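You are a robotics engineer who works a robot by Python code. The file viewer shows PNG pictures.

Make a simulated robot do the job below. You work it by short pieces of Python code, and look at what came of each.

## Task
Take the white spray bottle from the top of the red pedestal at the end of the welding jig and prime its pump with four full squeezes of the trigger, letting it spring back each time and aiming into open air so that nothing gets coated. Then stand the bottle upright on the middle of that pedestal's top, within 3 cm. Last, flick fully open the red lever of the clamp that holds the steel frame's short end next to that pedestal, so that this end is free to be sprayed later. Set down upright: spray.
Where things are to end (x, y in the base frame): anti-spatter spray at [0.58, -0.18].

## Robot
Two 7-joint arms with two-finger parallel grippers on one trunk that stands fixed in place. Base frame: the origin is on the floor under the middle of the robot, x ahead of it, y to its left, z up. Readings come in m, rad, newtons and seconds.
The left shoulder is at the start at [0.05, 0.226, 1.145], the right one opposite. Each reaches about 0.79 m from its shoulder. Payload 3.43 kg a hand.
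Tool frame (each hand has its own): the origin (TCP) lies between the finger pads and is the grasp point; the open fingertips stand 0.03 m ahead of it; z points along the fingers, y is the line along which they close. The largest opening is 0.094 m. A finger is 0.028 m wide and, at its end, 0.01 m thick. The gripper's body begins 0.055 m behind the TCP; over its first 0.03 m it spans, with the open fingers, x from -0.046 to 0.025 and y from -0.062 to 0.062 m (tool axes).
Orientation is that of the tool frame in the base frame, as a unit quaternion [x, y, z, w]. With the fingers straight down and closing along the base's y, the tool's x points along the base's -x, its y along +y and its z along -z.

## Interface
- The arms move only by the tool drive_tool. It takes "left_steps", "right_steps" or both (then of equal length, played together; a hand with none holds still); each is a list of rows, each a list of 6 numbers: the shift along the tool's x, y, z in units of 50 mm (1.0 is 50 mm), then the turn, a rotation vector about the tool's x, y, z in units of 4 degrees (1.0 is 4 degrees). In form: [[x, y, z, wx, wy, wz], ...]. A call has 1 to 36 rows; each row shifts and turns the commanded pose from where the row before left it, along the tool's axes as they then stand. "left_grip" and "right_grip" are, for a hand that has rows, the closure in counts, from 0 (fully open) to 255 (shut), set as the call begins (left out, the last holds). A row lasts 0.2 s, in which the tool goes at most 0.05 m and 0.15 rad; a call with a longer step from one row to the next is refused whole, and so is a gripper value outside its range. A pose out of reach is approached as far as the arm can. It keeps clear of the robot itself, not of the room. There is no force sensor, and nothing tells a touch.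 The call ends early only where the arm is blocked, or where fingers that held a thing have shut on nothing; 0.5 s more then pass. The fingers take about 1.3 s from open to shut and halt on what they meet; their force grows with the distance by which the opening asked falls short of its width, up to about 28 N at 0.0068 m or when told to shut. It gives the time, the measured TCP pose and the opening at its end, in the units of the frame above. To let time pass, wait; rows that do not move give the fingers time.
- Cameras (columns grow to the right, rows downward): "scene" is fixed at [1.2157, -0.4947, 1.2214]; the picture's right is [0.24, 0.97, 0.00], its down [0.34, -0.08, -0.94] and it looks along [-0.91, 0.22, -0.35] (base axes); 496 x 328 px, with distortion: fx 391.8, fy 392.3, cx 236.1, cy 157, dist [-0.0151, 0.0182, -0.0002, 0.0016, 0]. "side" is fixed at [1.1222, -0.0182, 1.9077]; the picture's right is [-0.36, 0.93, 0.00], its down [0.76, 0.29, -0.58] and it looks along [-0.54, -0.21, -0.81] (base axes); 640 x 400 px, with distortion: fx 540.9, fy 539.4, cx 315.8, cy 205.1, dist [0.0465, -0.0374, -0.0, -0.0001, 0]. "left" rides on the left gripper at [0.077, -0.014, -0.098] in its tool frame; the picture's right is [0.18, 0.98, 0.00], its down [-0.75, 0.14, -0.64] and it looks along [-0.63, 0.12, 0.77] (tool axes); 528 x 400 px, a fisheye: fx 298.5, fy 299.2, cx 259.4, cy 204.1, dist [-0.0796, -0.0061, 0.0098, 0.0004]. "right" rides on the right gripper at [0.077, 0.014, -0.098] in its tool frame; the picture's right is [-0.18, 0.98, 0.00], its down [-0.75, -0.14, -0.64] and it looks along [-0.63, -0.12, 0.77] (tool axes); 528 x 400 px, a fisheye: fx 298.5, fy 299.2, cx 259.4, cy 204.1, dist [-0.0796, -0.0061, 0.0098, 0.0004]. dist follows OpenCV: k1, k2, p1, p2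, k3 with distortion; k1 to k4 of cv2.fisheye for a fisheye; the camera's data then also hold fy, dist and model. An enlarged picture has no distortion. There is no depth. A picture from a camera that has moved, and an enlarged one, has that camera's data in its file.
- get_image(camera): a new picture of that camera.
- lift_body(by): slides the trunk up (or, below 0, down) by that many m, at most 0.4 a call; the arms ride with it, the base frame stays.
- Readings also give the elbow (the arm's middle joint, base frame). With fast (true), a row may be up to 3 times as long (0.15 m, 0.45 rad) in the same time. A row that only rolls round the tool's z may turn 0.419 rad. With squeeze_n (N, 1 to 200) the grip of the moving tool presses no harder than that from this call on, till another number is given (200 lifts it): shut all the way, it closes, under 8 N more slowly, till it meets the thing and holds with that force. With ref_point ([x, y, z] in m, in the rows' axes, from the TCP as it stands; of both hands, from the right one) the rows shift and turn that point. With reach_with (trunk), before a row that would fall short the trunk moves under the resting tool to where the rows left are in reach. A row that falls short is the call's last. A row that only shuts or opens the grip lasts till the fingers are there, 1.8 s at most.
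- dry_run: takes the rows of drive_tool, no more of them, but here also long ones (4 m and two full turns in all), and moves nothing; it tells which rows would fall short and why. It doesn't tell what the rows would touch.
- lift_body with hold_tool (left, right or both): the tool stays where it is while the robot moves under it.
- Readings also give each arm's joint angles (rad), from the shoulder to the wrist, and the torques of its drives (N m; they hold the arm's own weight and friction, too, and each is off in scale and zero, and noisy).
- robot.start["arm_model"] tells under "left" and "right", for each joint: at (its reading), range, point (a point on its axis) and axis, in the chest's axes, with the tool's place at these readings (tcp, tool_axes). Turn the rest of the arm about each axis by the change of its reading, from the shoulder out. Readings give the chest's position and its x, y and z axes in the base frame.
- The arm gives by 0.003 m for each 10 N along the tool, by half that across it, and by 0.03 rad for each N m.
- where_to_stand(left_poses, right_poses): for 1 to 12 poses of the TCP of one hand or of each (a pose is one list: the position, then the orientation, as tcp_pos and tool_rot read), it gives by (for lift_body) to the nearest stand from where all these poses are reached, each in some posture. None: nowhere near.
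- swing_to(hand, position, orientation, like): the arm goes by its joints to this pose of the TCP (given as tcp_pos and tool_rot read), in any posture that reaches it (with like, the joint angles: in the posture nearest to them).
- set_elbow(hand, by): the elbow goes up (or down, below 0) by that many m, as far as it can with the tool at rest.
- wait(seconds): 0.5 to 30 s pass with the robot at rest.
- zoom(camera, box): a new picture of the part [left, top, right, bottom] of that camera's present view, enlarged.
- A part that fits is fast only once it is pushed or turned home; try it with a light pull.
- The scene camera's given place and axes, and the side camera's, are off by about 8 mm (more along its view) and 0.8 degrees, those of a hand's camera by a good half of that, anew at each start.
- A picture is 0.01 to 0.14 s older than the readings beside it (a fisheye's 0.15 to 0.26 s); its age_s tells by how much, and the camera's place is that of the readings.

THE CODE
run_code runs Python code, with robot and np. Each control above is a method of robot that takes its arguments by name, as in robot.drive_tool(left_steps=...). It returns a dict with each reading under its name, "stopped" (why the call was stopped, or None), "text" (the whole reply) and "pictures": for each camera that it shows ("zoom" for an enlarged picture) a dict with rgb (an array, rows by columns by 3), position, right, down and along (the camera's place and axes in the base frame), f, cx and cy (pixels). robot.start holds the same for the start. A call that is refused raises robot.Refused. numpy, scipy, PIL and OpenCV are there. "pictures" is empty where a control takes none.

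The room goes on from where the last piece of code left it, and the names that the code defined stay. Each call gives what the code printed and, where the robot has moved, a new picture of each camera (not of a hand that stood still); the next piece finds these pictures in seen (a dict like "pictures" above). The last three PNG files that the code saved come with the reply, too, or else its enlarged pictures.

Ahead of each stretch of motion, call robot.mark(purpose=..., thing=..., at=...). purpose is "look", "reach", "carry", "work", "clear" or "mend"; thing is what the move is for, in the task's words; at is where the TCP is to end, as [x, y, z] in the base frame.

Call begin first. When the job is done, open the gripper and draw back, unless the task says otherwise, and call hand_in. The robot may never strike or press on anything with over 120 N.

Request:
begin()

```text
The code runs in /workdir/runs/start0.
time_s: 0.0
left_tcp_pos: [0.3438, -0.0448, 1.1692]
left_tool_rot: [-0.001, 1.0, 0.0, -0.001]
left_gripper_width: 0.0938
left_joint angles: [2.007, 0.103, -1.347, 1.56, -1.126, 1.822, -1.578]
left_joint torques: [11.54, 2.43, 4.29, -1.87, 0.08, 0.16, -0.32]
left_elbow: [0.3223, 0.2361, 1.2786]
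right_tcp_pos: [0.3287, -0.3425, 1.1387]
right_tool_rot: [0.001, 1.0, 0.0, 0.0]
right_gripper_width: 0.0942
right_joint angles: [-0.105, 2.018, 0.496, 2.011, -1.005, 1.689, -2.529]
right_joint torques: [5.13, 8.59, 5.01, -2.18, 0.0, 0.05, 0.0]
right_elbow: [0.0798, -0.4961, 1.2804]
trunk travel left (down, up): [-0.173, 0.094]
chest position: [-0.0003, 0.0003, 1.1455]
chest axes: [[1.0, 0.0, 0.0], [0.0, 1.0, 0.0], [0.0, 0.0, 1.0]]
at 0 s; pictures: scene, right, left, side
```

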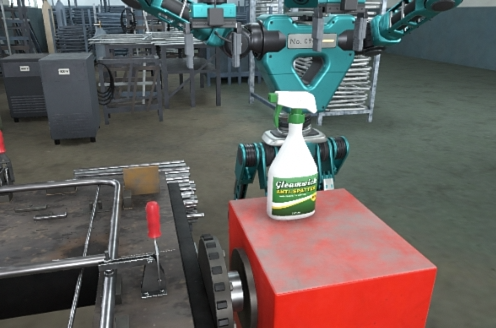

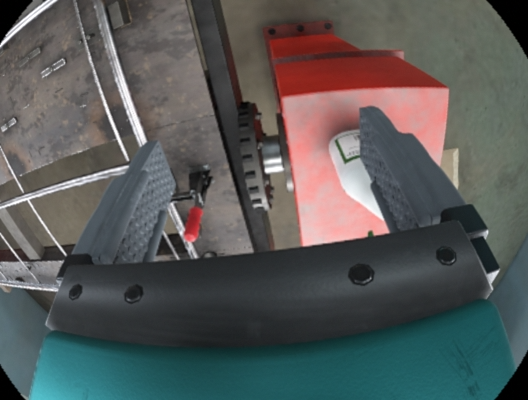

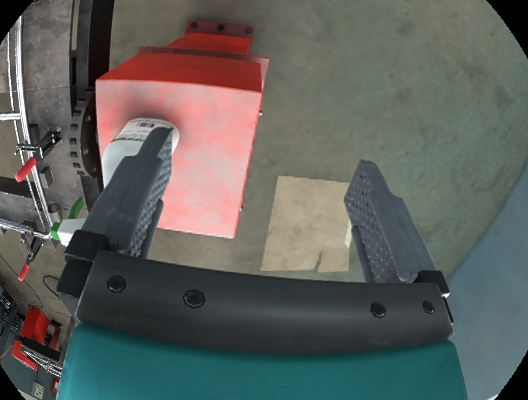

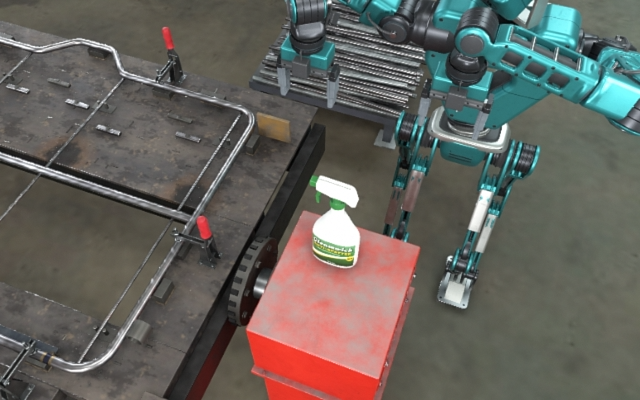

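```python
from PIL import Image
import json
print(robot.start.keys())
print(robot.start['arm_model'])
for k,v in robot.start['pictures'].items():
    print(k,{a:b for a,b in v.items() if a!='rgb'})
Z={}
def zoom(name,cam,box):
    r=robot.zoom(camera=cam,box=box)
    p=r['pictures']['zoom']; Z[name]=p
    Image.fromarray(p['rgb']).save(name+'.png')
    print(name,p['rgb'].shape,{a:b for a,b in p.items() if a!='rgb'})
    return p
zoom('sc_b','scene',[230,80,370,230])
zoom('sd_b','side',[280,165,390,275])
zoom('sc_h','scene',[262,85,322,145])
```

```text
dict_keys(['stopped', 'text', 'time_s', 'left_tcp_pos', 'left_tool_rot', 'left_gripper_width', 'left_joint angles', 'left_joint torques', 'left_elbow', 'right_tcp_pos', 'right_tool_rot', 'right_gripper_width', 'right_joint angles', 'right_joint torques', 'right_elbow', 'trunk travel left (down, up)', 'chest position', 'chest axes', 'pictures', 'arm_model'])
{'left': {'at': [2.00678, 0.1028, -1.3467, 1.56015, -1.12521, 1.82143, -1.57725], 'range': [[-1.15192, 2.96706], [-0.40143, 2.56563], [-2.56563, 2.56563], [0.03491, 2.51327], [-2.86234, 2.86234], [-2.00713, 2.00713], [-3.00197, 3.00197]], 'point': [[0.05, 0.1612, 0.0], [0.05, 0.2256, 0.0], [0.1322, 0.235, 0.0383], [0.3239, 0.2374, 0.1325], [0.3425, 0.1485, 0.1642], [0.3438, -0.0452, 0.2138], [0.3438, -0.0452, 0.1588]], 'axis': [[0.0, -1.0, 0.0], [-0.4223, 0.0, 0.9065], [-0.9017, -0.1026, -0.42], [0.4324, -0.221, -0.8742], [-0.0064, 0.9687, -0.2481], [1.0, 0.0066, 0.0], [0.0, 0.0001, 1.0]], 'slides': [False, False, False, False, False, False, False], 'tcp': [0.3438, -0.0452, 0.0238], 'tool_axes': [[-1.0, -0.0001, 0.0], [-0.0001, 1.0, -0.0001], [0.0, -0.0001, -1.0]]}, 'right': {'at': [-0.10455, 2.0183, 0.4955, 2.01132, -1.00566, 1.68983, -2.52828], 'range': [[-1.15192,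 2.96706], [-0.40143, 2.56563], [-2.56563, 2.56563], [0.03491, 2.51327], [-2.86234, 2.86234], [-2.00713, 2.00713], [-3.00197, 3.00197]], 'point': [[0.05, -0.1612, 0.0], [0.05, -0.2256, 0.0], [0.0541, -0.3078, 0.0392], [0.0821, -0.4954, 0.1374], [0.1672, -0.4563, 0.1593], [0.3297, -0.3422, 0.1831], [0.3297, -0.3422, 0.1281]], 'axis': [[0.0, -1.0, 0.0], [-0.9945, 0.0, 0.1043], [0.0451, -0.9015, 0.4304], [-0.3901, 0.3807, 0.8384], [0.8126, 0.5706, 0.119], [-0.5746, 0.8184, -0.0002], [0.0004, 0.0, -1.0]], 'slides': [False, False, False, False, False, False, False], 'tcp': [0.3297, -0.3422, -0.0069], 'tool_axes': [[-1.0, 0.0011, -0.0004], [0.0011, 1.0, 0.0], [0.0004, 0.0, -1.0]]}}
scene {'position': array([ 1.2157, -0.4947,  1.2214]), 'right': array([0.2396, 0.9709, 0.    ]), 'down': array([ 0.3386, -0.0836, -0.9372]), 'along': array([-0.9099,  0.2246, -0.3487]), 'f': 391.8, 'cx': 236.1, 'cy': 157.0, 'fy': 392.3, 'dist': array([-0.0151,  0.0182, -0.0002,  0.0016,  0.    ]), 'model': 'radial', 'age_s': 0.038}
right {'position': array([ 0.2529, -0.3292,  1.2351]), 'right': array([1.853e-01, 9.827e-01, 8.000e-04]), 'down': array([ 0.7529, -0.1424,  0.6425]), 'along': array([ 0.6315, -0.1185, -0.7663]), 'f': 298.5, 'cx': 259.4, 'cy': 204.1, 'fy': 299.2, 'dist': array([-0.0796, -0.0061,  0.0098,  0.0004]), 'model': 'fisheye', 'age_s': 0.161}
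left {'position': array([ 0.2677, -0.0596,  1.2665]), 'right': array([-1.839e-01,  9.830e-01,  1.000e-04]), 'down': array([0.7533, 0.1409, 0.6425]), 'along': array([ 0.6315,  0.1182, -0.7663]), 'f': 298.5, 'cx': 259.4, 'cy': 204.1, 'fy': 299.2, 'dist': array([-0.0796, -0.0061,  0.0098,  0.0004]), 'model': 'fisheye', 'age_s': 0.17}
side {'position': array([ 1.1222, -0.0182,  1.9077]), 'right': array([-0.3607,  0.9327,  0.    ]), 'down': array([ 0.7592,  0.2936, -0.5809]), 'along': array([-0.5418, -0.2095, -0.814 ]), 'f': 540.9, 'cx': 315.8, 'cy': 205.1, 'fy': 539.4, 'dist': array([ 0.0465, -0.0374, -0.    , -0.0001,  0.    ]), 'model': 'radial', 'age_s': 0.048}
sc_b (324, 496, 3) {'position': array([ 1.2157, -0.4947,  1.2214]), 'right': array([0.2396, 0.9709, 0.    ]), 'down': array([ 0.3386, -0.0836, -0.9372]), 'along': array([-0.9099,  0.2246, -0.3487]), 'f': 847.6, 'cx': 109.7, 'cy': 166.3, 'age_s': 0.038}
sd_b (397, 640, 3) {'position': array([ 1.1222, -0.0182,  1.9077]), 'right': array([-0.3607,  0.9327,  0.    ]), 'down': array([ 0.7592,  0.2936, -0.5809]), 'along': array([-0.5418, -0.2095, -0.814 ]), 'f': 1947.4, 'cx': 250.9, 'cy': 144.6, 'age_s': 0.048}
sc_h (324, 496, 3) {'position': array([ 1.2157, -0.4947,  1.2214]), 'right': array([0.2396, 0.9709, 0.    ]), 'down': array([ 0.3386, -0.0836, -0.9372]), 'along': array([-0.9099,  0.2246, -0.3487]), 'f': 2120.7, 'cx': -54.5, 'cy': 389.1, 'age_s': 0.038}
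at 0 s; pictures: sc_b.png, sd_b.png, sc_h.png
```

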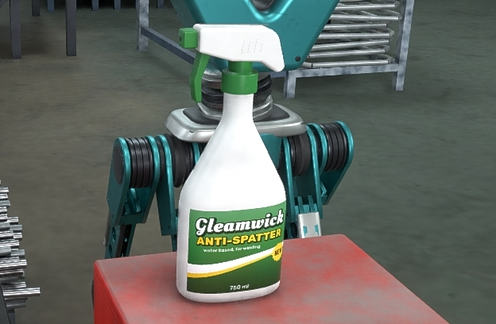

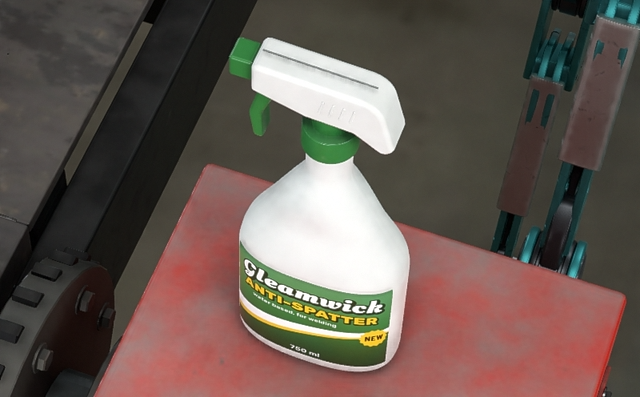

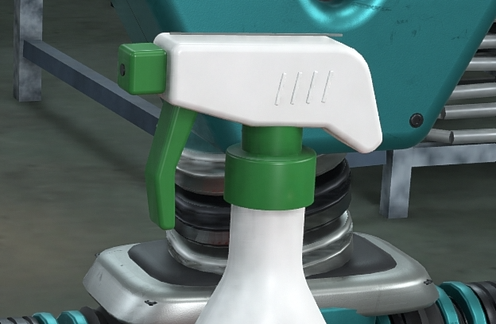

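```python
zoom('sc_c','scene',[100,190,210,310])
zoom('sd_c','side',[160,200,240,280])
zoom('sd_h','side',[300,168,366,222])
```

```text
sc_c (324, 496, 3) {'position': array([ 1.2157, -0.4947,  1.2214]), 'right': array([0.2396, 0.9709, 0.    ]), 'down': array([ 0.3386, -0.0836, -0.9372]), 'along': array([-0.9099,  0.2246, -0.3487]), 'f': 1054.4, 'cx': 467.1, 'cy': -88.8, 'age_s': 0.038}
sd_c (397, 640, 3) {'position': array([ 1.1222, -0.0182,  1.9077]), 'right': array([-0.3607,  0.9327,  0.    ]), 'down': array([ 0.7592,  0.2936, -0.5809]), 'along': array([-0.5418, -0.2095, -0.814 ]), 'f': 2680.1, 'cx': 892.0, 'cy': 25.3, 'age_s': 0.048}
sd_h (397, 640, 3) {'position': array([ 1.1222, -0.0182,  1.9077]), 'right': array([-0.3607,  0.9327,  0.    ]), 'down': array([ 0.7592,  0.2936, -0.5809]), 'along': array([-0.5418, -0.2095, -0.814 ]), 'f': 3963.0, 'cx': 193.8, 'cy': 272.7, 'age_s': 0.048}
at 0 s; pictures: sc_c.png, sd_c.png, sd_h.png
```

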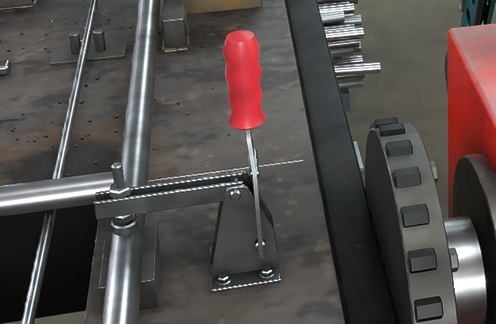

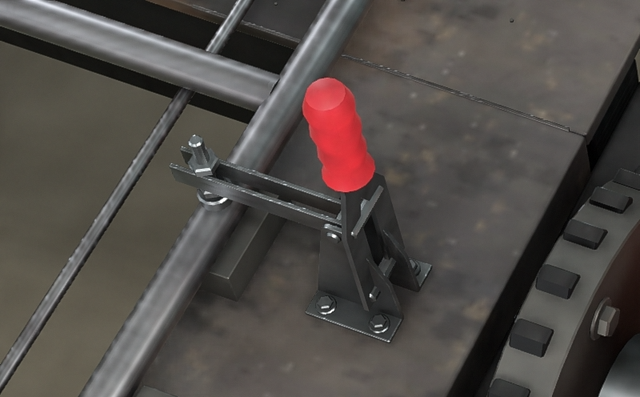

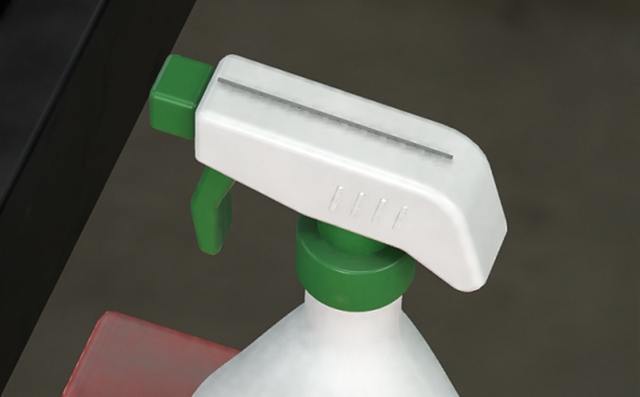

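```python
zoom('sc_p','scene',[215,170,450,320])
zoom('sd_p','side',[230,200,440,390])
zoom('r_c','right',[150,150,250,250])
```

```text
sc_p (324, 496, 3) {'position': array([ 1.2157, -0.4947,  1.2214]), 'right': array([0.2396, 0.9709, 0.    ]), 'down': array([ 0.3386, -0.0836, -0.9372]), 'along': array([-0.9099,  0.2246, -0.3487]), 'f': 826.0, 'cx': 44.8, 'cy': -23.7, 'age_s': 0.038}
sd_p (397, 640, 3) {'position': array([ 1.1222, -0.0182,  1.9077]), 'right': array([-0.3607,  0.9327,  0.    ]), 'down': array([ 0.7592,  0.2936, -0.5809]), 'along': array([-0.5418, -0.2095, -0.814 ]), 'f': 1131.8, 'cx': 279.9, 'cy': 10.6, 'age_s': 0.048}
r_c (528, 528, 3) {'position': array([ 0.2529, -0.3292,  1.2351]), 'right': array([1.853e-01, 9.827e-01, 8.000e-04]), 'down': array([ 0.7529, -0.1424,  0.6425]), 'along': array([ 0.6315, -0.1185, -0.7663]), 'f': 1455.7, 'cx': 573.9, 'cy': 285.5, 'age_s': 0.161}
at 0 s; pictures: sc_p.png, sd_p.png, r_c.png
```

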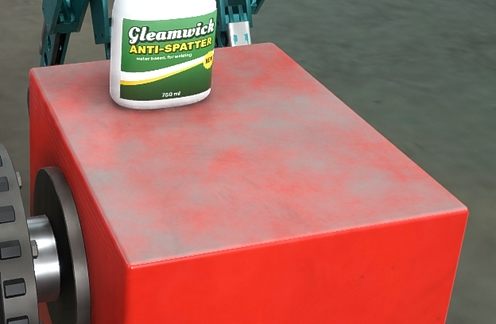

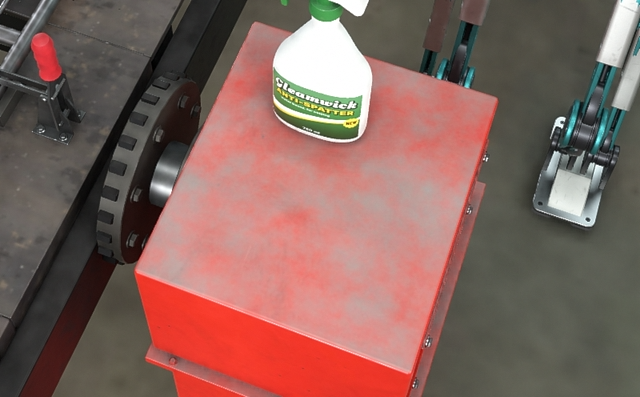

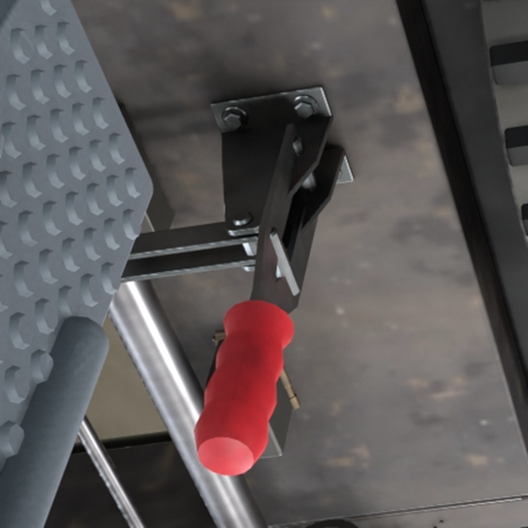

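```python
import cv2
from scipy.spatial.transform import Rotation as Rot, Slerp
np.set_printoptions(precision=4,suppress=True,linewidth=160)
def ray(p,u,v):
    m=p.get('model')
    fy=p.get('fy',p['f'])
    K=np.array([[p['f'],0,p['cx']],[0,fy,p['cy']],[0,0,1.]])
    pt=np.array([[[u,v]]],float)
    if m=='fisheye': x,y=cv2.fisheye.undistortPoints(pt,K,np.array(p['dist'],float))[0,0]
    elif m=='radial': x,y=cv2.undistortPoints(pt,K,np.array(p['dist'],float))[0,0]
    else: x,y=(u-p['cx'])/p['f'],(v-p['cy'])/fy
    d=x*p['right']+y*p['down']+p['along']
    return np.array(p['position']),d/np.linalg.norm(d)
def proj(p,X):
    X=np.atleast_2d(X)-p['position']
    c=np.stack([X@p['right'],X@p['down'],X@p['along']],1)
    m=p.get('model'); fy=p.get('fy',p['f'])
    K=np.array([[p['f'],0,p['cx']],[0,fy,p['cy']],[0,0,1.]])
    if m=='fisheye': return cv2.fisheye.projectPoints(c[None],np.zeros(3),np.zeros(3),K,np.array(p['dist'],float))[0][0]
    return cv2.projectPoints(c,np.zeros(3),np.zeros(3),K,np.array(p['dist'],float) if m else None)[0][:,0]
def tri(*obs):
    A=np.zeros((3,3));b=np.zeros(3);R=[]
    for p,u,v in obs:
        if isinstance(p,str): p=Z[p]
        o,d=ray(p,u,v);M=np.eye(3)-np.outer(d,d);A+=M;b+=M@o;R.append((o,M))
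    X=np.linalg.solve(A,b)
    return X,np.array([np.linalg.norm(M@(X-o)) for o,M in R])
def onz(p,u,v,z,ax=2):
    if isinstance(p,str): p=Z[p]
    o,d=ray(p,u,v);return o+d*(z-o[ax])/d[ax]
S=robot.start['pictures']
print('ped near-right',tri(('sc_p',29,69),('sd_p',253,22),(S['right'],281,97),(S['left'],96,80)))
print('ped near-left',tri(('sc_p',273,42),('sd_p',498,97),(S['right'],448,88),(S['left'],262,93)))
print('ped far-left',tri(('sc_p',468,209),('sd_p',412,374),(S['left'],235,238)))
print('ped far-right',tri(('sc_p',129,266),('sd_p',135,269)))
print('lever top',tri(('sc_c',241,35),('sd_c',326,93),('r_c',225,455)))
print('lever grip bottom',tri(('sc_c',247,124),('sd_c',349,175),('r_c',260,320)))
print('nozzle top front near',tri(('sc_h',132,50),('sd_h',152,94)))
print('trigger tip',tri(('sc_h',166,229),('sd_h',211,252)))
print('head tail',tri(('sc_h',372,151),('sd_h',470,291)))
print('ridge f',tri(('sc_h',168,33),('sd_h',219,79)))
print('ridge b',tri(('sc_h',342,35),('sd_h',453,157)))
zoom('l_b','left',[30,100,200,270]);
zoom('r_b','right',[290,100,440,250]);
```

```text
ped near-right (array([ 0.4141, -0.3223,  0.8064]), array([0.0073, 0.0037, 0.0081, 0.0051]))
ped near-left (array([ 0.414 , -0.0245,  0.8075]), array([0.006 , 0.0033, 0.0057, 0.0044]))
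ped far-left (array([ 0.7499, -0.0249,  0.8099]), array([0.0008, 0.0009, 0.0006]))
ped far-right (array([ 0.7516, -0.3189,  0.8137]), array([0.0025, 0.0025]))
lever top (array([ 0.5783, -0.4993,  0.9042]), array([0.0092, 0.0039, 0.0076]))
lever grip bottom (array([ 0.579 , -0.4997,  0.8367]), array([0.0086, 0.0041, 0.0071]))
nozzle top front near (array([ 0.5216, -0.26  ,  1.0772]), array([0.0036, 0.0036]))
trigger tip (array([ 0.5195, -0.2441,  1.011 ]), array([0.0034, 0.0034]))
head tail (array([ 0.5238, -0.168 ,  1.0362]), array([0.0035, 0.0035]))
ridge f (array([ 0.5133, -0.2441,  1.0808]), array([0.0037, 0.0037]))
ridge b (array([ 0.5132, -0.1784,  1.0772]), array([0.0041, 0.0041]))
l_b (528, 528, 3) {'position': array([ 0.2677, -0.0596,  1.2665]), 'right': array([-0.1839,  0.983 ,  0.0001]), 'down': array([0.7533, 0.1409, 0.6425]), 'along': array([ 0.6315,  0.1182, -0.7663]), 'f': 557.9, 'cx': 640.9, 'cy': 321.9, 'age_s': 0.17}
r_b (528, 528, 3) {'position': array([ 0.2529, -0.3292,  1.2351]), 'right': array([0.1853, 0.9827, 0.0008]), 'down': array([ 0.7529, -0.1424,  0.6425]), 'along': array([ 0.6315, -0.1185, -0.7663]), 'f': 787.6, 'cx': -81.7, 'cy': 366.2, 'age_s': 0.161}
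at 0 s; pictures: l_b.png, r_b.png
```

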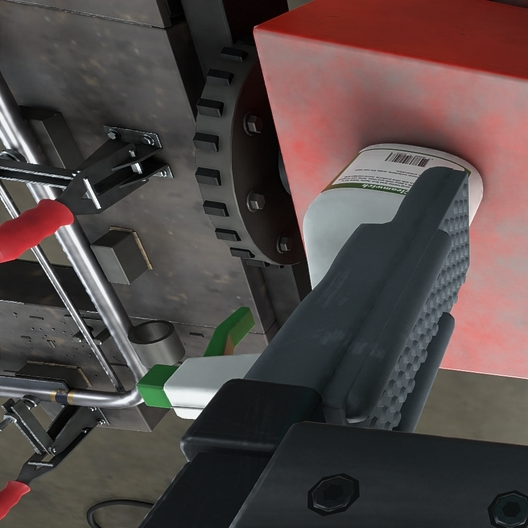

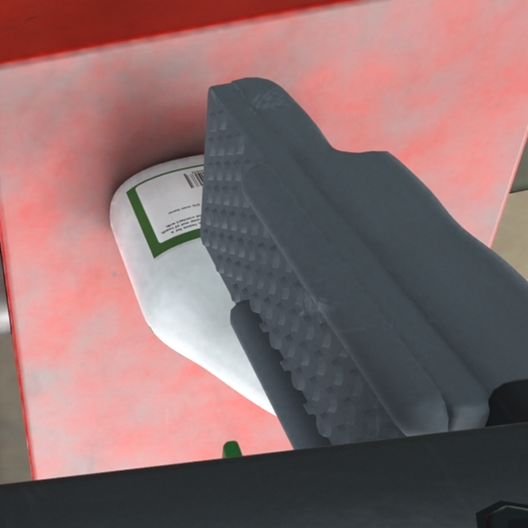

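```python
zoom('sd_rf','side',[265,45,355,115]);
zoom('sd_lf','side',[405,75,500,145]);
zoom('sc_f','scene',[170,0,380,85]);
```

```text
sd_rf (397, 640, 3) {'position': array([ 1.1222, -0.0182,  1.9077]), 'right': array([-0.3607,  0.9327,  0.    ]), 'down': array([ 0.7592,  0.2936, -0.5809]), 'along': array([-0.5418, -0.2095, -0.814 ]), 'f': 3080.2, 'cx': 352.8, 'cy': 910.5, 'age_s': 0.048}
sd_lf (397, 640, 3) {'position': array([ 1.1222, -0.0182,  1.9077]), 'right': array([-0.3607,  0.9327,  0.    ]), 'down': array([ 0.7592,  0.2936, -0.5809]), 'along': array([-0.5418, -0.2095, -0.814 ]), 'f': 3062.1, 'cx': -450.6, 'cy': 736.0, 'age_s': 0.048}
sc_f (324, 496, 3) {'position': array([ 1.2157, -0.4947,  1.2214]), 'right': array([0.2396, 0.9709, 0.    ]), 'down': array([ 0.3386, -0.0836, -0.9372]), 'along': array([-0.9099,  0.2246, -0.3487]), 'f': 923.9, 'cx': 156.6, 'cy': 406.4, 'age_s': 0.038}
at 0 s; pictures: sd_rf.png, sd_lf.png, sc_f.png
```

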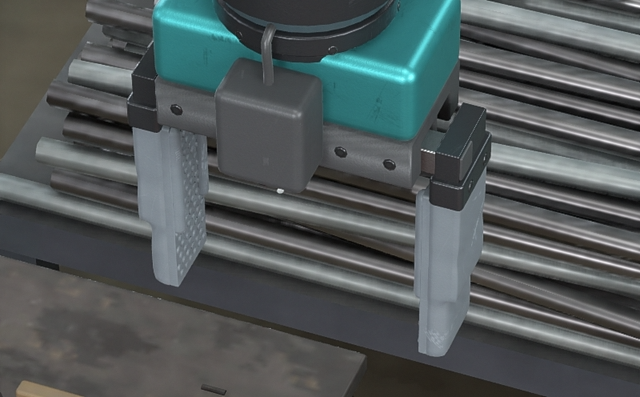

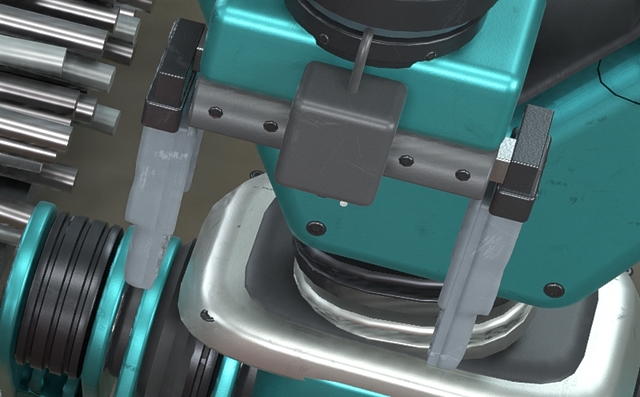

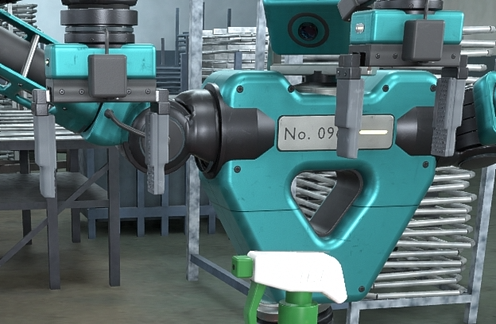

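```python
zoom('sc_c2','scene',[125,238,185,302]);
zoom('l_c','left',[5,120,75,190]);
zoom('sd_c3','side',[135,20,205,95]);
```

```text
sc_c2 (324, 496, 3) {'position': array([ 1.2157, -0.4947,  1.2214]), 'right': array([0.2396, 0.9709, 0.    ]), 'down': array([ 0.3386, -0.0836, -0.9372]), 'along': array([-0.9099,  0.2246, -0.3487]), 'f': 1975.8, 'cx': 658.5, 'cy': -408.8, 'age_s': 0.038}
l_c (528, 528, 3) {'position': array([ 0.2677, -0.0596,  1.2665]), 'right': array([-0.1839,  0.983 ,  0.0001]), 'down': array([0.7533, 0.1409, 0.6425]), 'along': array([ 0.6315,  0.1182, -0.7663]), 'f': 835.8, 'cx': 1149.3, 'cy': 477.1, 'age_s': 0.17}
sd_c3 (397, 640, 3) {'position': array([ 1.1222, -0.0182,  1.9077]), 'right': array([-0.3607,  0.9327,  0.    ]), 'down': array([ 0.7592,  0.2936, -0.5809]), 'along': array([-0.5418, -0.2095, -0.814 ]), 'f': 2872.6, 'cx': 1089.2, 'cy': 979.4, 'age_s': 0.048}
at 0 s; pictures: sc_c2.png, l_c.png, sd_c3.png
```

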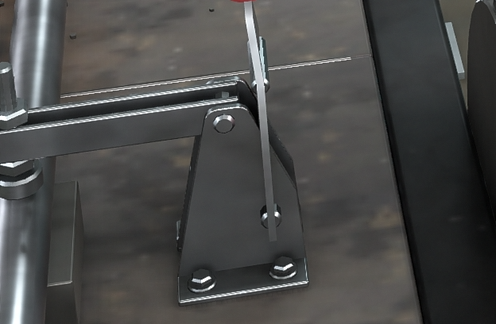

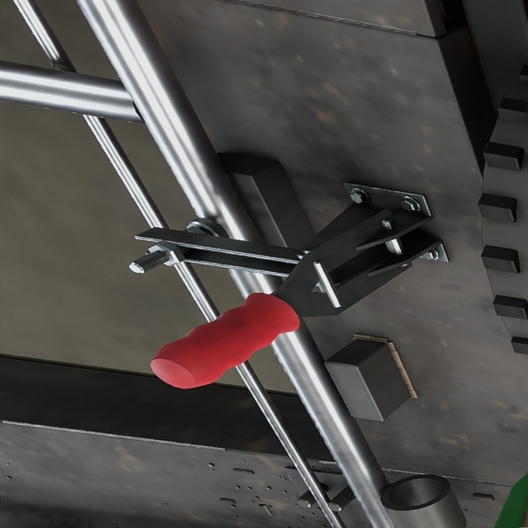

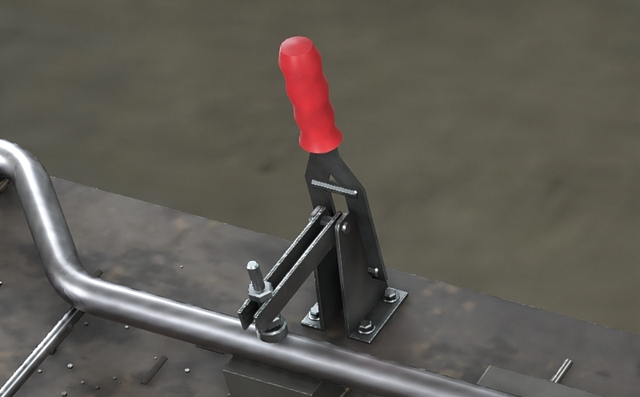

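```python
zoom('l_f1','left',[130,110,200,180]);
zoom('l_f2','left',[330,145,400,215]);
zoom('r_f1','right',[115,130,185,200]);
zoom('r_f2','right',[340,90,410,160]);
im=np.vstack([np.hstack([Z['l_f1']['rgb'],Z['l_f2']['rgb']]),np.hstack([Z['r_f1']['rgb'],Z['r_f2']['rgb']])]).copy()
def pose(r,h): return np.array(r[h+'_tcp_pos']),Rot.from_quat(r[h+'_tool_rot'])
for k,(n,h,s) in enumerate([('l_f1','left',-1),('l_f2','left',1),('r_f1','right',-1),('r_f2','right',1)]):
    p,R=pose(robot.start,h)
    pts=p+R.apply([[0.014,s*.047,0.0],[0.014,s*.047,0.03],[-0.014,s*.047,0.03],[-0.014,s*.047,0.0]])
    uv=proj(Z[n],pts)+[528*(k%2),528*(k//2)]
    cv2.polylines(im,[uv.astype(np.int32)],True,(255,255,0),1)
Image.fromarray(im).save('f.png')
import os
for n in ['l_f1','l_f2','r_f1','r_f2']: os.remove(n+'.png')
```

```text
l_f1 (528, 528, 3) {'position': array([ 0.2677, -0.0596,  1.2665]), 'right': array([-0.1839,  0.983 ,  0.0001]), 'down': array([0.7533, 0.1409, 0.6425]), 'along': array([ 0.6315,  0.1182, -0.7663]), 'f': 1806.3, 'cx': 894.1, 'cy': 662.1, 'age_s': 0.17}
l_f2 (528, 528, 3) {'position': array([ 0.2677, -0.0596,  1.2665]), 'right': array([-0.1839,  0.983 ,  0.0001]), 'down': array([0.7533, 0.1409, 0.6425]), 'along': array([ 0.6315,  0.1182, -0.7663]), 'f': 1832.6, 'cx': -444.5, 'cy': 430.8, 'age_s': 0.17}
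r_f1 (528, 528, 3) {'position': array([ 0.2529, -0.3292,  1.2351]), 'right': array([0.1853, 0.9827, 0.0008]), 'down': array([ 0.7529, -0.1424,  0.6425]), 'along': array([ 0.6315, -0.1185, -0.7663]), 'f': 1766.8, 'cx': 980.0, 'cy': 527.0, 'age_s': 0.161}
r_f2 (528, 528, 3) {'position': array([ 0.2529, -0.3292,  1.2351]), 'right': array([0.1853, 0.9827, 0.0008]), 'down': array([ 0.7529, -0.1424,  0.6425]), 'along': array([ 0.6315, -0.1185, -0.7663]), 'f': 1592.9, 'cx': -448.0, 'cy': 755.0, 'age_s': 0.161}
at 0 s; pictures: f.png
```

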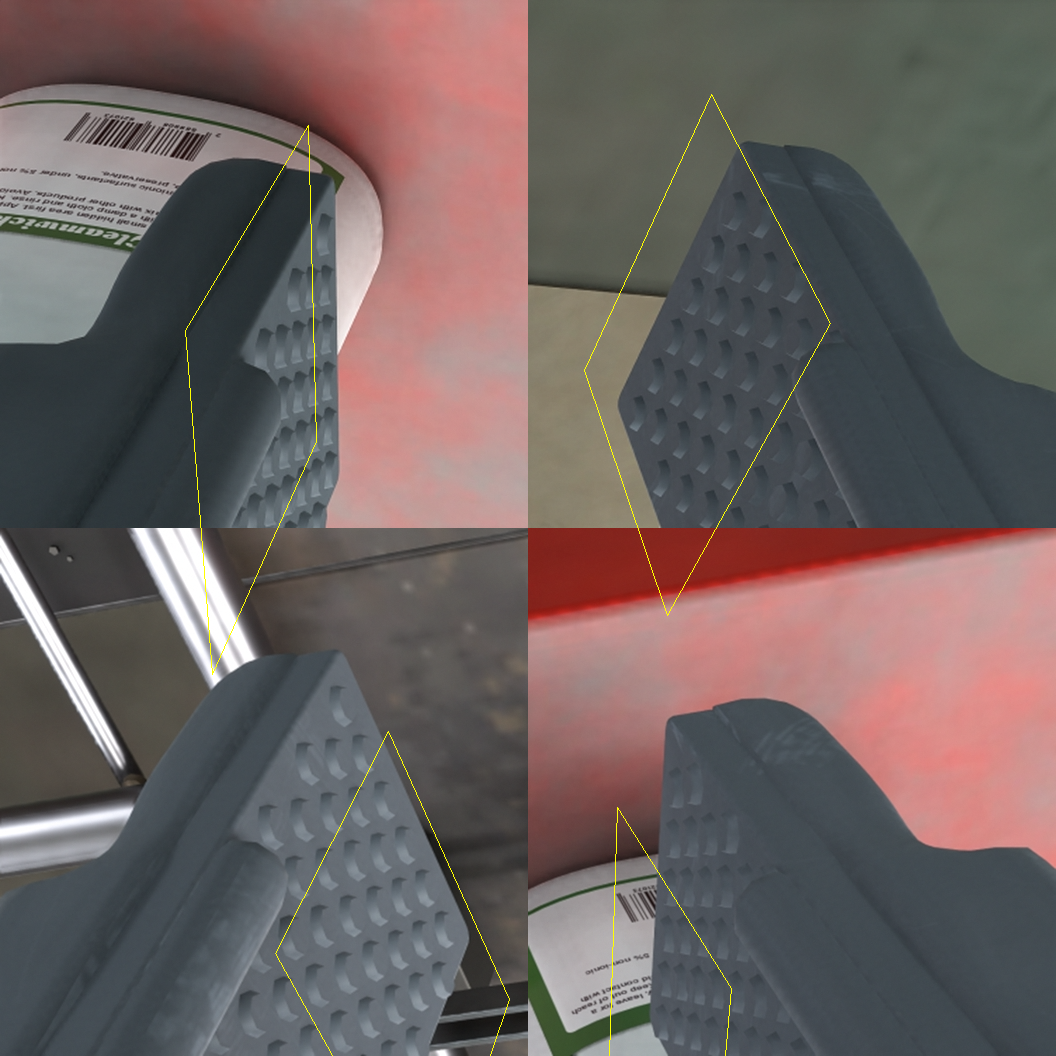

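```python
from scipy.optimize import least_squares
CAMS=['scene','side','left','right']
CAM={}
for n in Z: CAM[n]={'sc':'scene','sd':'side','l':'left','r':'right'}[n.split('_')[0]]
for c in CAMS: Z['0'+c]=S[c]; CAM['0'+c]=c
_z=zoom
def zoom(name,cam,box,save=True):
    r=robot.zoom(camera=cam,box=[int(b) for b in box])
    p=r['pictures']['zoom']; Z[name]=p; CAM[name]=cam
    if save: Image.fromarray(p['rgb']).save(name+'.png')
    return p
OFF={c:np.zeros(6) for c in CAMS}
def cor(n,off=None):
    p=dict(Z[n]); o=(off or OFF)[CAM[n]]
    B=np.stack([p['right'],p['down'],p['along']],1)
    p['position']=p['position']+B@o[:3]
    B2=B@Rot.from_rotvec(o[3:]).as_matrix()
    p['right'],p['down'],p['along']=B2.T
    return p
def T(*obs): return tri(*[(cor(n),u,v) for n,u,v in obs])
FREE={
'pnr':[('sc_p',29,69),('sd_p',253,22),('0right',281,97),('l_b',254,28)],
'pnl':[('sc_p',273,42),('sd_p',498,97),('0right',448,88),('0left',262,93)],
'pfl':[('sc_p',468,209),('sd_p',412,374),('0left',235,238)],
'pfr':[('sc_p',129,266),('sd_p',135,269)],
'ltop':[('sc_c',241,35),('sd_c',326,93),('r_c',225,455),('l_c',172,372)],
'stud':[('sc_c',116,165),('sd_c',196,140),('l_c',136,267)],
'trig':[('sc_h',166,227),('sd_h',211,249),('r_b',232,444),('l_b',247,313)],
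'basefl':[('sc_c2',310,281),('sd_c',389,339),('l_c',449,261)],
'basenl':[('sd_c',431,265),('l_c',424,196),('r_c',323,87)],
}
pl,Rl=pose(robot.start,'left');pr,Rr=pose(robot.start,'right')
KN=[]
w=0.013
for n,p,R,s,a,b in [('l_f1',pl,Rl,-1,(333,175),(339,470)),('l_f2',pl,Rl,1,(215,141),(90,404)),('r_f1',pr,Rr,-1,(342,122),(470,408)),('r_f2',pr,Rr,1,(140,188),(124,502))]:
    KN.append((n,a,p+R.apply([w,s*.047,.0295]),0.0007));KN.append((n,b,p+R.apply([-w,s*.047,.0295]),0.0007))
for n,uv,p,R,s in [('sc_f',(47,197),pr,Rr,-1),('sc_f',(156,194),pr,Rr,1),('sc_f',(348,157),pl,Rl,-1),('sc_f',(446,155),pl,Rl,1),('sd_rf',(167,285),pr,Rr,-1),('sd_rf',(430,355),pr,Rr,1),('sd_lf',(141,288),pl,Rl,-1),('sd_lf',(442,367),pl,Rl,1)]:
    KN.append((n,uv,p+R.apply([-w,s*.051,.0295]),0.0015))
def BA():
    keys=list(FREE)
    x0=np.concatenate([OFF[c] for c in CAMS]+[T(*FREE[k])[0] for k in keys])
    def res(x):
        off={c:x[6*i:6*i+6] for i,c in enumerate(CAMS)}
        r=[]
        for c in CAMS:
            k=1 if c in('scene','side') else .55
            r+=list(off[c][:3]/(np.array([.005,.005,.008])*k))+list(off[c][3:]/(0.009*k))
        C={}
        def rr(n,u,v,X,s):
            if n not in C: C[n]=cor(n,off)
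            o,d=ray(C[n],u,v); e=(X-o)-d*((X-o)@d); return list(e/s)
        for i,k in enumerate(keys):
            X=x[24+3*i:27+3*i]
            for n,u,v in FREE[k]: r+=rr(n,u,v,X,0.002 if n[0].isdigit() else 0.0013)
        for n,uv,X,s in KN: r+=rr(n,*uv,X,s)
        return np.array(r)
    s=least_squares(res,x0,x_scale=0.01)
    for i,c in enumerate(CAMS): OFF[c]=s.x[6*i:6*i+6]; print(c,OFF[c])
    for k in keys: print(k,*T(*FREE[k]))
    print('cost',s.cost, np.round(np.linalg.norm(s.fun[-3*len(KN):].reshape(-1,3),axis=1),1))
BA()
print('nozzle top front near',T(('sc_h',132,50),('sd_h',152,94)))
print('head tail',T(('sc_h',372,151),('sd_h',470,291)))
print('ridge f',T(('sc_h',168,33),('sd_h',219,79)))
print('ridge b',T(('sc_h',342,35),('sd_h',453,157)))
print('lever pivot far',T(('sc_c2',271,217),('sd_c',374,295)))
print('lever pivot near',T(('r_c',297,146),('l_c',386,213)))
print('arm pivot far',T(('sc_c2',224,123),('sd_c',332,233)))
```

```text
scene [-0.0072 -0.     -0.0045  0.0045 -0.0039  0.0038]
side [-0.0016 -0.0033  0.0032  0.0009  0.001   0.0024]
left [-0.0019 -0.0022  0.0014  0.0057 -0.002  -0.0003]
right [-0.0005  0.0041  0.0101 -0.0035  0.0039 -0.003 ]
pnr [ 0.4134 -0.3259  0.8108] [0.0007 0.0007 0.0002 0.0011]
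pnl [ 0.4132 -0.0306  0.8113] [0.0014 0.0019 0.0018 0.001 ]
pfl [ 0.744  -0.0289  0.8073] [0.0011 0.0005 0.0009]
pfr [ 0.7434 -0.3248  0.8086] [0.0007 0.0007]
ltop [ 0.5787 -0.5015  0.9093] [0.0007 0.0002 0.0009 0.0005]
stud [ 0.5794 -0.5886  0.8242] [0.0004 0.0003 0.0001]
trig [ 0.5095 -0.2492  1.0103] [0.0017 0.0014 0.0015 0.0014]
basefl [ 0.6022 -0.4884  0.7296] [0.0002 0.0005 0.0002]
basenl [ 0.5563 -0.488   0.73  ] [0.0004 0.0003 0.0006]
cost 23.915637710013076 [0.2 0.3 0.4 0.5 1.  0.3 1.  1.7 0.8 1.1 2.6 0.4 0.9 1.4 0.3 1.1]
nozzle top front near (array([ 0.5154, -0.2649,  1.0784]), array([0.0005, 0.0005]))
head tail (array([ 0.5176, -0.1725,  1.0371]), array([0.0008, 0.0008]))
ridge f (array([ 0.5072, -0.2489,  1.0822]), array([0.0006, 0.0006]))
ridge b (array([ 0.5074, -0.1829,  1.0786]), array([0.0012, 0.0012]))
lever pivot far (array([ 0.5916, -0.4994,  0.7517]), array([0.001, 0.001]))
lever pivot near (array([ 0.5612, -0.4959,  0.7569]), array([0.0031, 0.0031]))
arm pivot far (array([ 0.5889, -0.5146,  0.7949]), array([0.0008, 0.0008]))
at 0 s; pictures: none, as the robot has not moved
```

```python
def rect(n,O,ex,ey,xr,yr,res,grid=0.01,name=None):
    p=cor(n)
    xs=np.arange(xr[0],xr[1],res); ys=np.arange(yr[1],yr[0],-res)
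    X,Y=np.meshgrid(xs,ys)
    P=np.array(O)+X.reshape(-1,1)*np.array(ex)+Y.reshape(-1,1)*np.array(ey)
    if p.get('model'): uv=proj(p,P)
    else:
        Q=P-p['position']; uv=np.stack([Q@p['right'],Q@p['down']],1)/(Q@p['along'])[:,None]*p['f']+[p['cx'],p['cy']]
    uv=uv.reshape(X.shape+(2,)).astype(np.float32)
    im=cv2.remap(p['rgb'],uv[...,0],uv[...,1],cv2.INTER_CUBIC); ov=im.copy()
    for g in np.arange(np.ceil(xr[0]/grid),xr[1]/grid):
        u=int(round((g*grid-xr[0])/res)); cv2.line(ov,(u,0),(u,im.shape[0]),(255,255,0),1)
    for g in np.arange(np.ceil(yr[0]/grid),yr[1]/grid):
        v=int(round((yr[1]-g*grid)/res)); cv2.line(ov,(0,v),(im.shape[1],v),(255,255,0),1)
    im=cv2.addWeighted(im,.75,ov,.25,0)
    for g in np.arange(np.ceil(xr[0]/grid),xr[1]/grid):
        u=int(round((g*grid-xr[0])/res)); cv2.putText(im,'%d'%round(g*grid*100),(u+1,10),0,.35,(0,255,255),1)
    for g in np.arange(np.ceil(yr[0]/grid),yr[1]/grid):
        v=int(round((yr[1]-g*grid)/res)); cv2.putText(im,'%d'%round(g*grid*100),(0,v-1),0,.35,(0,255,255),1)
    if name: Image.fromarray(im).save(name+'.png')
    return im
rect('sc_b',[.5075,0,0],[0,1,0],[0,0,1],(-.29,-.13),(.79,1.10),.0004,name='a')
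rect('sc_h',[.5075,0,0],[0,1,0],[0,0,1],(-.28,-.16),(.98,1.09),.0002,name='b')
rect('sd_b',[0,0,.81],[0,1,0],[-1,0,0],(-.29,-.13),(-.58,-.44),.0003,name='c');
```

```text
at 0 s; pictures: a.png, b.png, c.png
```

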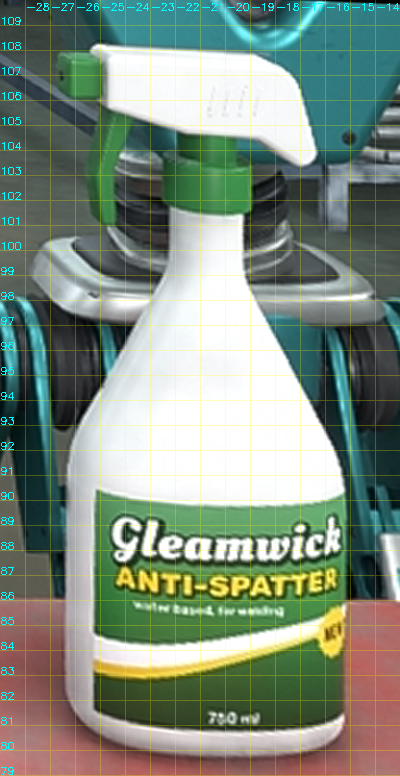

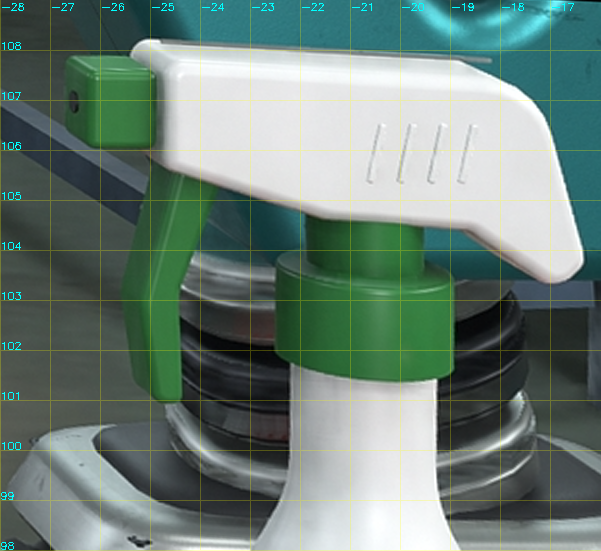

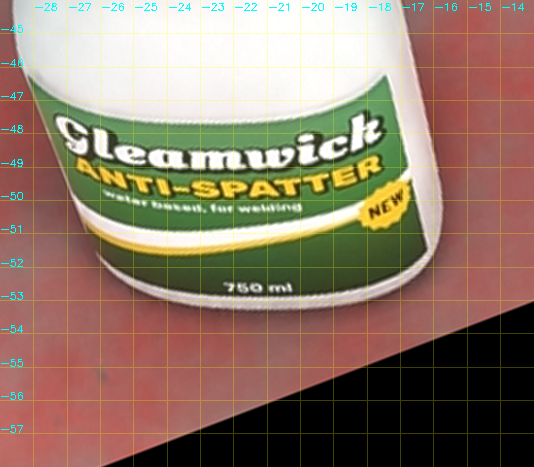

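```python
a=rect('l_b',[0,0,.812],[0,1,0],[-1,0,0],(-.29,-.13),(-.58,-.44),.0003)
b=rect('r_b',[0,0,.812],[0,1,0],[-1,0,0],(-.29,-.13),(-.58,-.44),.0003)
Image.fromarray(np.hstack([a,b])).save('a.png')
zoom('sc_c4','scene',[90,180,270,326],False)
rect('sc_c4',[.579,0,0],[0,1,0],[0,0,1],(-.62,-.28),(.68,.95),.0004,name='b');
for uv in [(278,176),(352,182),(349,273),(262,270)]: print(onz(cor('0left'),*uv,0))
Image.fromarray(S['side']['rgb']).resize((1280,800),Image.LANCZOS).save('c.png')
```

```text
[1.0964 0.1875 0.    ]
[1.0535 0.5908 0.    ]
[1.8207 0.8942 0.    ]
[1.8734 0.2532 0.    ]
at 0 s; pictures: a.png, b.png, c.png
```

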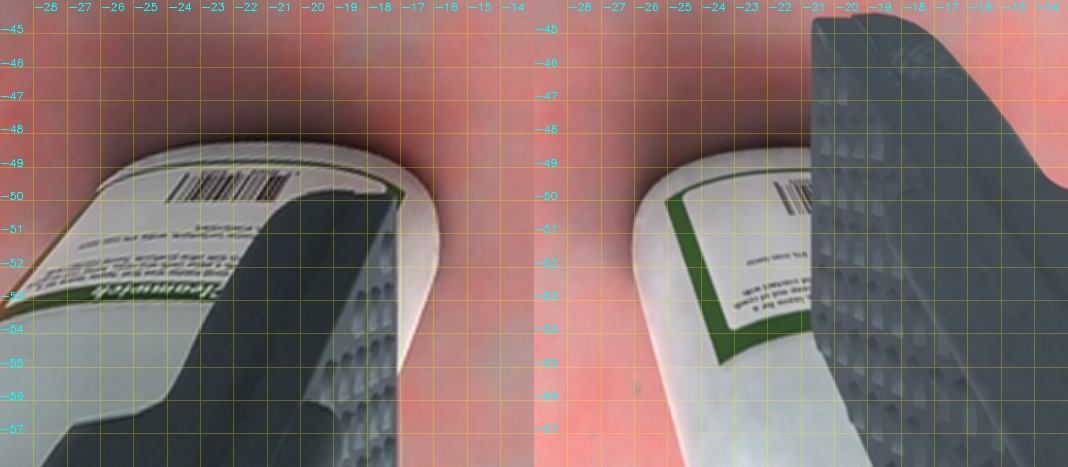

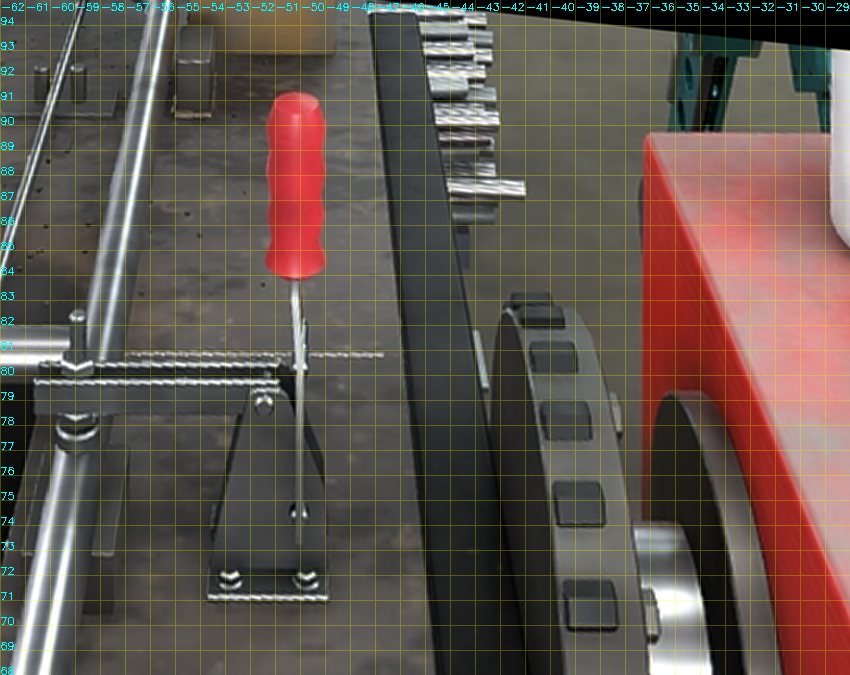

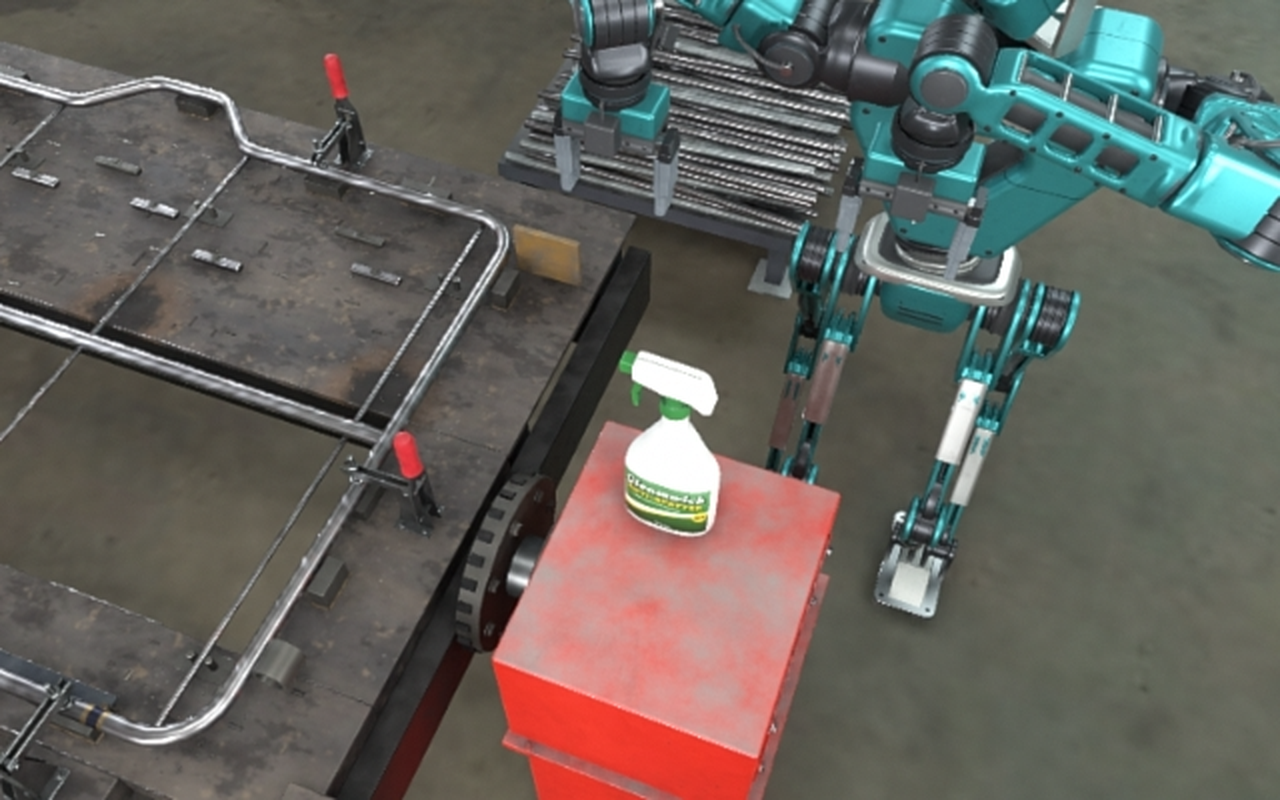

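```python
def ori(z,x):
    z=np.array(z,float);z/=np.linalg.norm(z);x=np.array(x,float);x-=z*(x@z);x/=np.linalg.norm(x)
    return Rot.from_matrix(np.stack([x,np.cross(z,x),z],1))
def rows(p0,R0,poses):
    out=[]
    for p,R in poses:
        out.append([float(v) for v in np.concatenate([R0.inv().apply(p-p0)/.05,np.degrees((R0.inv()*R).as_rotvec())/4])]); p0,R0=p,R
    return out
def ease(t): t=np.clip(t,0,1); return t*t*(3-2*t)
def bez(P,t):
    P=[np.array(p,float) for p in P]
    while len(P)>1: P=[a+(b-a)*t for a,b in zip(P[:-1],P[1:])]
    return P[0]
def trap(t,a=.25):
    t=float(np.clip(t,0,1)); v=1/(1-a)
    return v*t*t/(2*a) if t<a else (1-v*(1-t)**2/(2*a) if t>1-a else v*(t-a/2))
def path(P,R0,R1,n,r0=0,r1=1):
    sl=Slerp([0,1],Rot.concatenate([R0,R1]))
    return [(bez(P,trap(t)),sl(trap((t-r0)/(r1-r0)))) for t in np.arange(1,n+1)/n]
def mx(r):
    r=np.array(r);return np.linalg.norm(r[:,:3],axis=1).max()*.05,np.radians(np.linalg.norm(r[:,3:],axis=1).max()*4)
AM=robot.start['arm_model']
def fk(h,q,ch=np.array([0,0,1.1455])):
    m=AM[h];R=np.eye(3);t=np.zeros(3);pts=[]
    for i in range(7):
        a=np.array(m['axis'][i]);p=np.array(m['point'][i]);pts.append(R@p+t+ch)
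        Ri=Rot.from_rotvec(a/np.linalg.norm(a)*(q[i]-m['at'][i])).as_matrix()
        t=R@(p-Ri@p)+t;R=R@Ri
    return R@np.array(m['tcp'])+t+ch,Rot.from_matrix(R@np.array(m['tool_axes']).T),np.array(pts)
def ik(h,p,R,q0,ch=np.array([0,0,1.1455])):
    lo,hi=np.array(AM[h]['range']).T;q0=np.clip(q0,lo+1e-3,hi-1e-3)
    def f(q):
        a,B,_=fk(h,q,ch);return np.concatenate([(a-p)*10,(B*R.inv()).as_rotvec()*2,(q-q0)*.02])
    return least_squares(f,q0,bounds=(lo,hi)).x
def follow(h,poses,q,every=4):
    for i,(p,R) in enumerate(poses):
        q=ik(h,p,R,q);a,B,pts=fk(h,q)
        if i%every==0 or i==len(poses)-1: print(i,p.round(3),q.round(2),'err',round(np.linalg.norm(a-p),4),'elb',pts[3].round(2),'wr',pts[5].round(2))
    return q
B0=np.array([.5075,-.2085,.81])
tl=np.radians(8)
RG=ori([0,-np.cos(tl),-np.sin(tl)],[0,0,1])
PG=B0+[0,.008,.086]
PPRE=PG-RG.apply([0,0,.10])
pa=path([pl,[.43,-.02,1.05],PG-RG.apply([0,0,.17]),PPRE],Rl,RG,20,0,.92)
ra=rows(pl,Rl,pa);print(mx(ra))
q=follow('left',pa+[(PG,RG)],np.array(robot.start['left_joint angles']))
RZ=lambda d:Rot.from_euler('z',d,degrees=True)
BS=np.array([.52,.07,.87]); RS=RZ(90)*RG; PS=BS+RZ(90).apply(PG-B0)
pb=path([PG,PG+[0,0,.08],PS+[0,-.1,0],PS],RG,RS,20,.15,1)
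q=follow('left',pb,q)
print(robot.dry_run(left_steps=rows(pl,Rl,pa+[(PG,RG)]+pb[1::2]))['text'])
RQ=ori([0,1,0],[0,0,1]); PQ=BS+[.013,-.012,.208]
pc=path([pr,[.45,-.3,1.12],PQ+[0,-.2,0],PQ],Rr,RQ,20,0,.9)
qr=follow('right',pc,np.array(robot.start['right_joint angles']))
print(robot.dry_run(right_steps=rows(pr,Rr,pc))['text'])
```

```text
(np.float64(0.028621210526341357), np.float64(0.14589770593027415))
0 [ 0.346 -0.044  1.167] [ 2.    0.11 -1.35  1.56 -1.12  1.81 -1.57] err 0.0 elb [0.33 0.24 1.28] wr [ 0.35 -0.04  1.36]
4 [ 0.386 -0.036  1.109] [ 1.79  0.25 -1.37  1.56 -1.12  1.62 -1.5 ] err 0.0 elb [0.34 0.28 1.21] wr [0.42 0.01 1.29]
8 [ 0.445 -0.035  1.019] [ 1.46  0.38 -1.36  1.44 -1.07  1.31 -1.49] err 0.0 elb [0.34 0.32 1.12] wr [0.5  0.08 1.16]
12 [ 0.488 -0.054  0.948] [ 1.14  0.38 -1.26  1.27 -0.92  1.03 -1.52] err 0.0 elb [0.32 0.32 1.03] wr [0.53 0.12 1.02]
16 [ 0.507 -0.09   0.913] [ 0.93  0.29 -1.16  1.18 -0.79  0.8  -1.53] err 0.0 elb [0.29 0.29 0.97] wr [0.51 0.1  0.94]
20 [ 0.507 -0.2    0.896] [ 0.94 -0.06 -1.17  0.84 -0.81  0.74 -1.61] err 0.0 elb [0.3  0.19 0.97] wr [ 0.51 -0.01  0.92]
0 [ 0.508 -0.2    0.898] [ 0.94 -0.06 -1.17  0.85 -0.81  0.74 -1.61] err 0.0 elb [0.3  0.19 0.97] wr [ 0.51 -0.01  0.92]
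4 [ 0.508 -0.187  0.928] [ 0.98  0.05 -1.22  1.06 -0.84  0.6  -1.45] err 0.0 elb [0.31 0.22 0.98] wr [0.5  0.   0.95]
8 [ 0.509 -0.124  0.953] [ 1.24  0.35 -1.69  1.59 -0.68 -0.21 -1.17] err 0.0 elb [0.33 0.31 1.05] wr [0.42 0.04 0.98]
12 [ 0.511 -0.033  0.958] [ 1.3   0.5  -1.81  1.91 -0.39 -0.88 -1.35] err 0.0 elb [0.31 0.35 1.07] wr [0.36 0.07 0.98]
16 [0.512 0.051 0.956] [ 1.22  0.53 -1.77  2.01 -0.33 -1.41 -1.39] err 0.0 elb [0.3  0.36 1.05] wr [0.33 0.08 0.98]
19 [0.512 0.07  0.956] [ 1.2   0.51 -1.75  2.01 -0.32 -1.54 -1.4 ] err 0.0 elb [0.3  0.36 1.04] wr [0.32 0.07 0.98]
every row is in reach
0 [ 0.331 -0.342  1.138] [-0.12  2.02  0.5   2.   -0.99  1.69 -2.53] err 0.0 elb [ 0.08 -0.49  1.28] wr [ 0.33 -0.34  1.33]
4 [ 0.386 -0.312  1.128] [-0.46  2.21  0.56  1.67 -0.67  1.62 -2.49] err 0.0 elb [ 0.15 -0.46  1.31] wr [ 0.43 -0.36  1.31]
8 [ 0.461 -0.228  1.107] [-0.89  2.41  0.68  1.3  -0.16  1.57 -2.3 ] err 0.0 elb [ 0.24 -0.42  1.28] wr [ 0.52 -0.35  1.23]
12 [ 0.512 -0.109  1.088] [-1.15  2.54  0.78  1.27  0.34  1.28 -2.11] err 0.0 elb [ 0.29 -0.39  1.24] wr [ 0.55 -0.29  1.14]
16 [0.532 0.022 1.078] [-1.15  2.57  0.85  1.64  0.83  0.71 -2.24] err 0.0422 elb [ 0.3  -0.38  1.24] wr [ 0.49 -0.19  1.11]
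19 [0.533 0.058 1.078] [-1.15  2.57  0.91  1.7   0.87  0.58 -2.26] err 0.0619 elb [ 0.3  -0.38  1.24] wr [ 0.47 -0.17  1.12]
right hand would fall short: row 14, 15, 16, 17, 18, 19, 20 (row 14: joint 1, 2 at its end (1 is at the shoulder); short by 0.021 m and 0.087 rad; another posture of the arm reaches the last pose; with reach_with the robot looks for a place from which the rows are in reach)
at 0 s; pictures: scene, side
```

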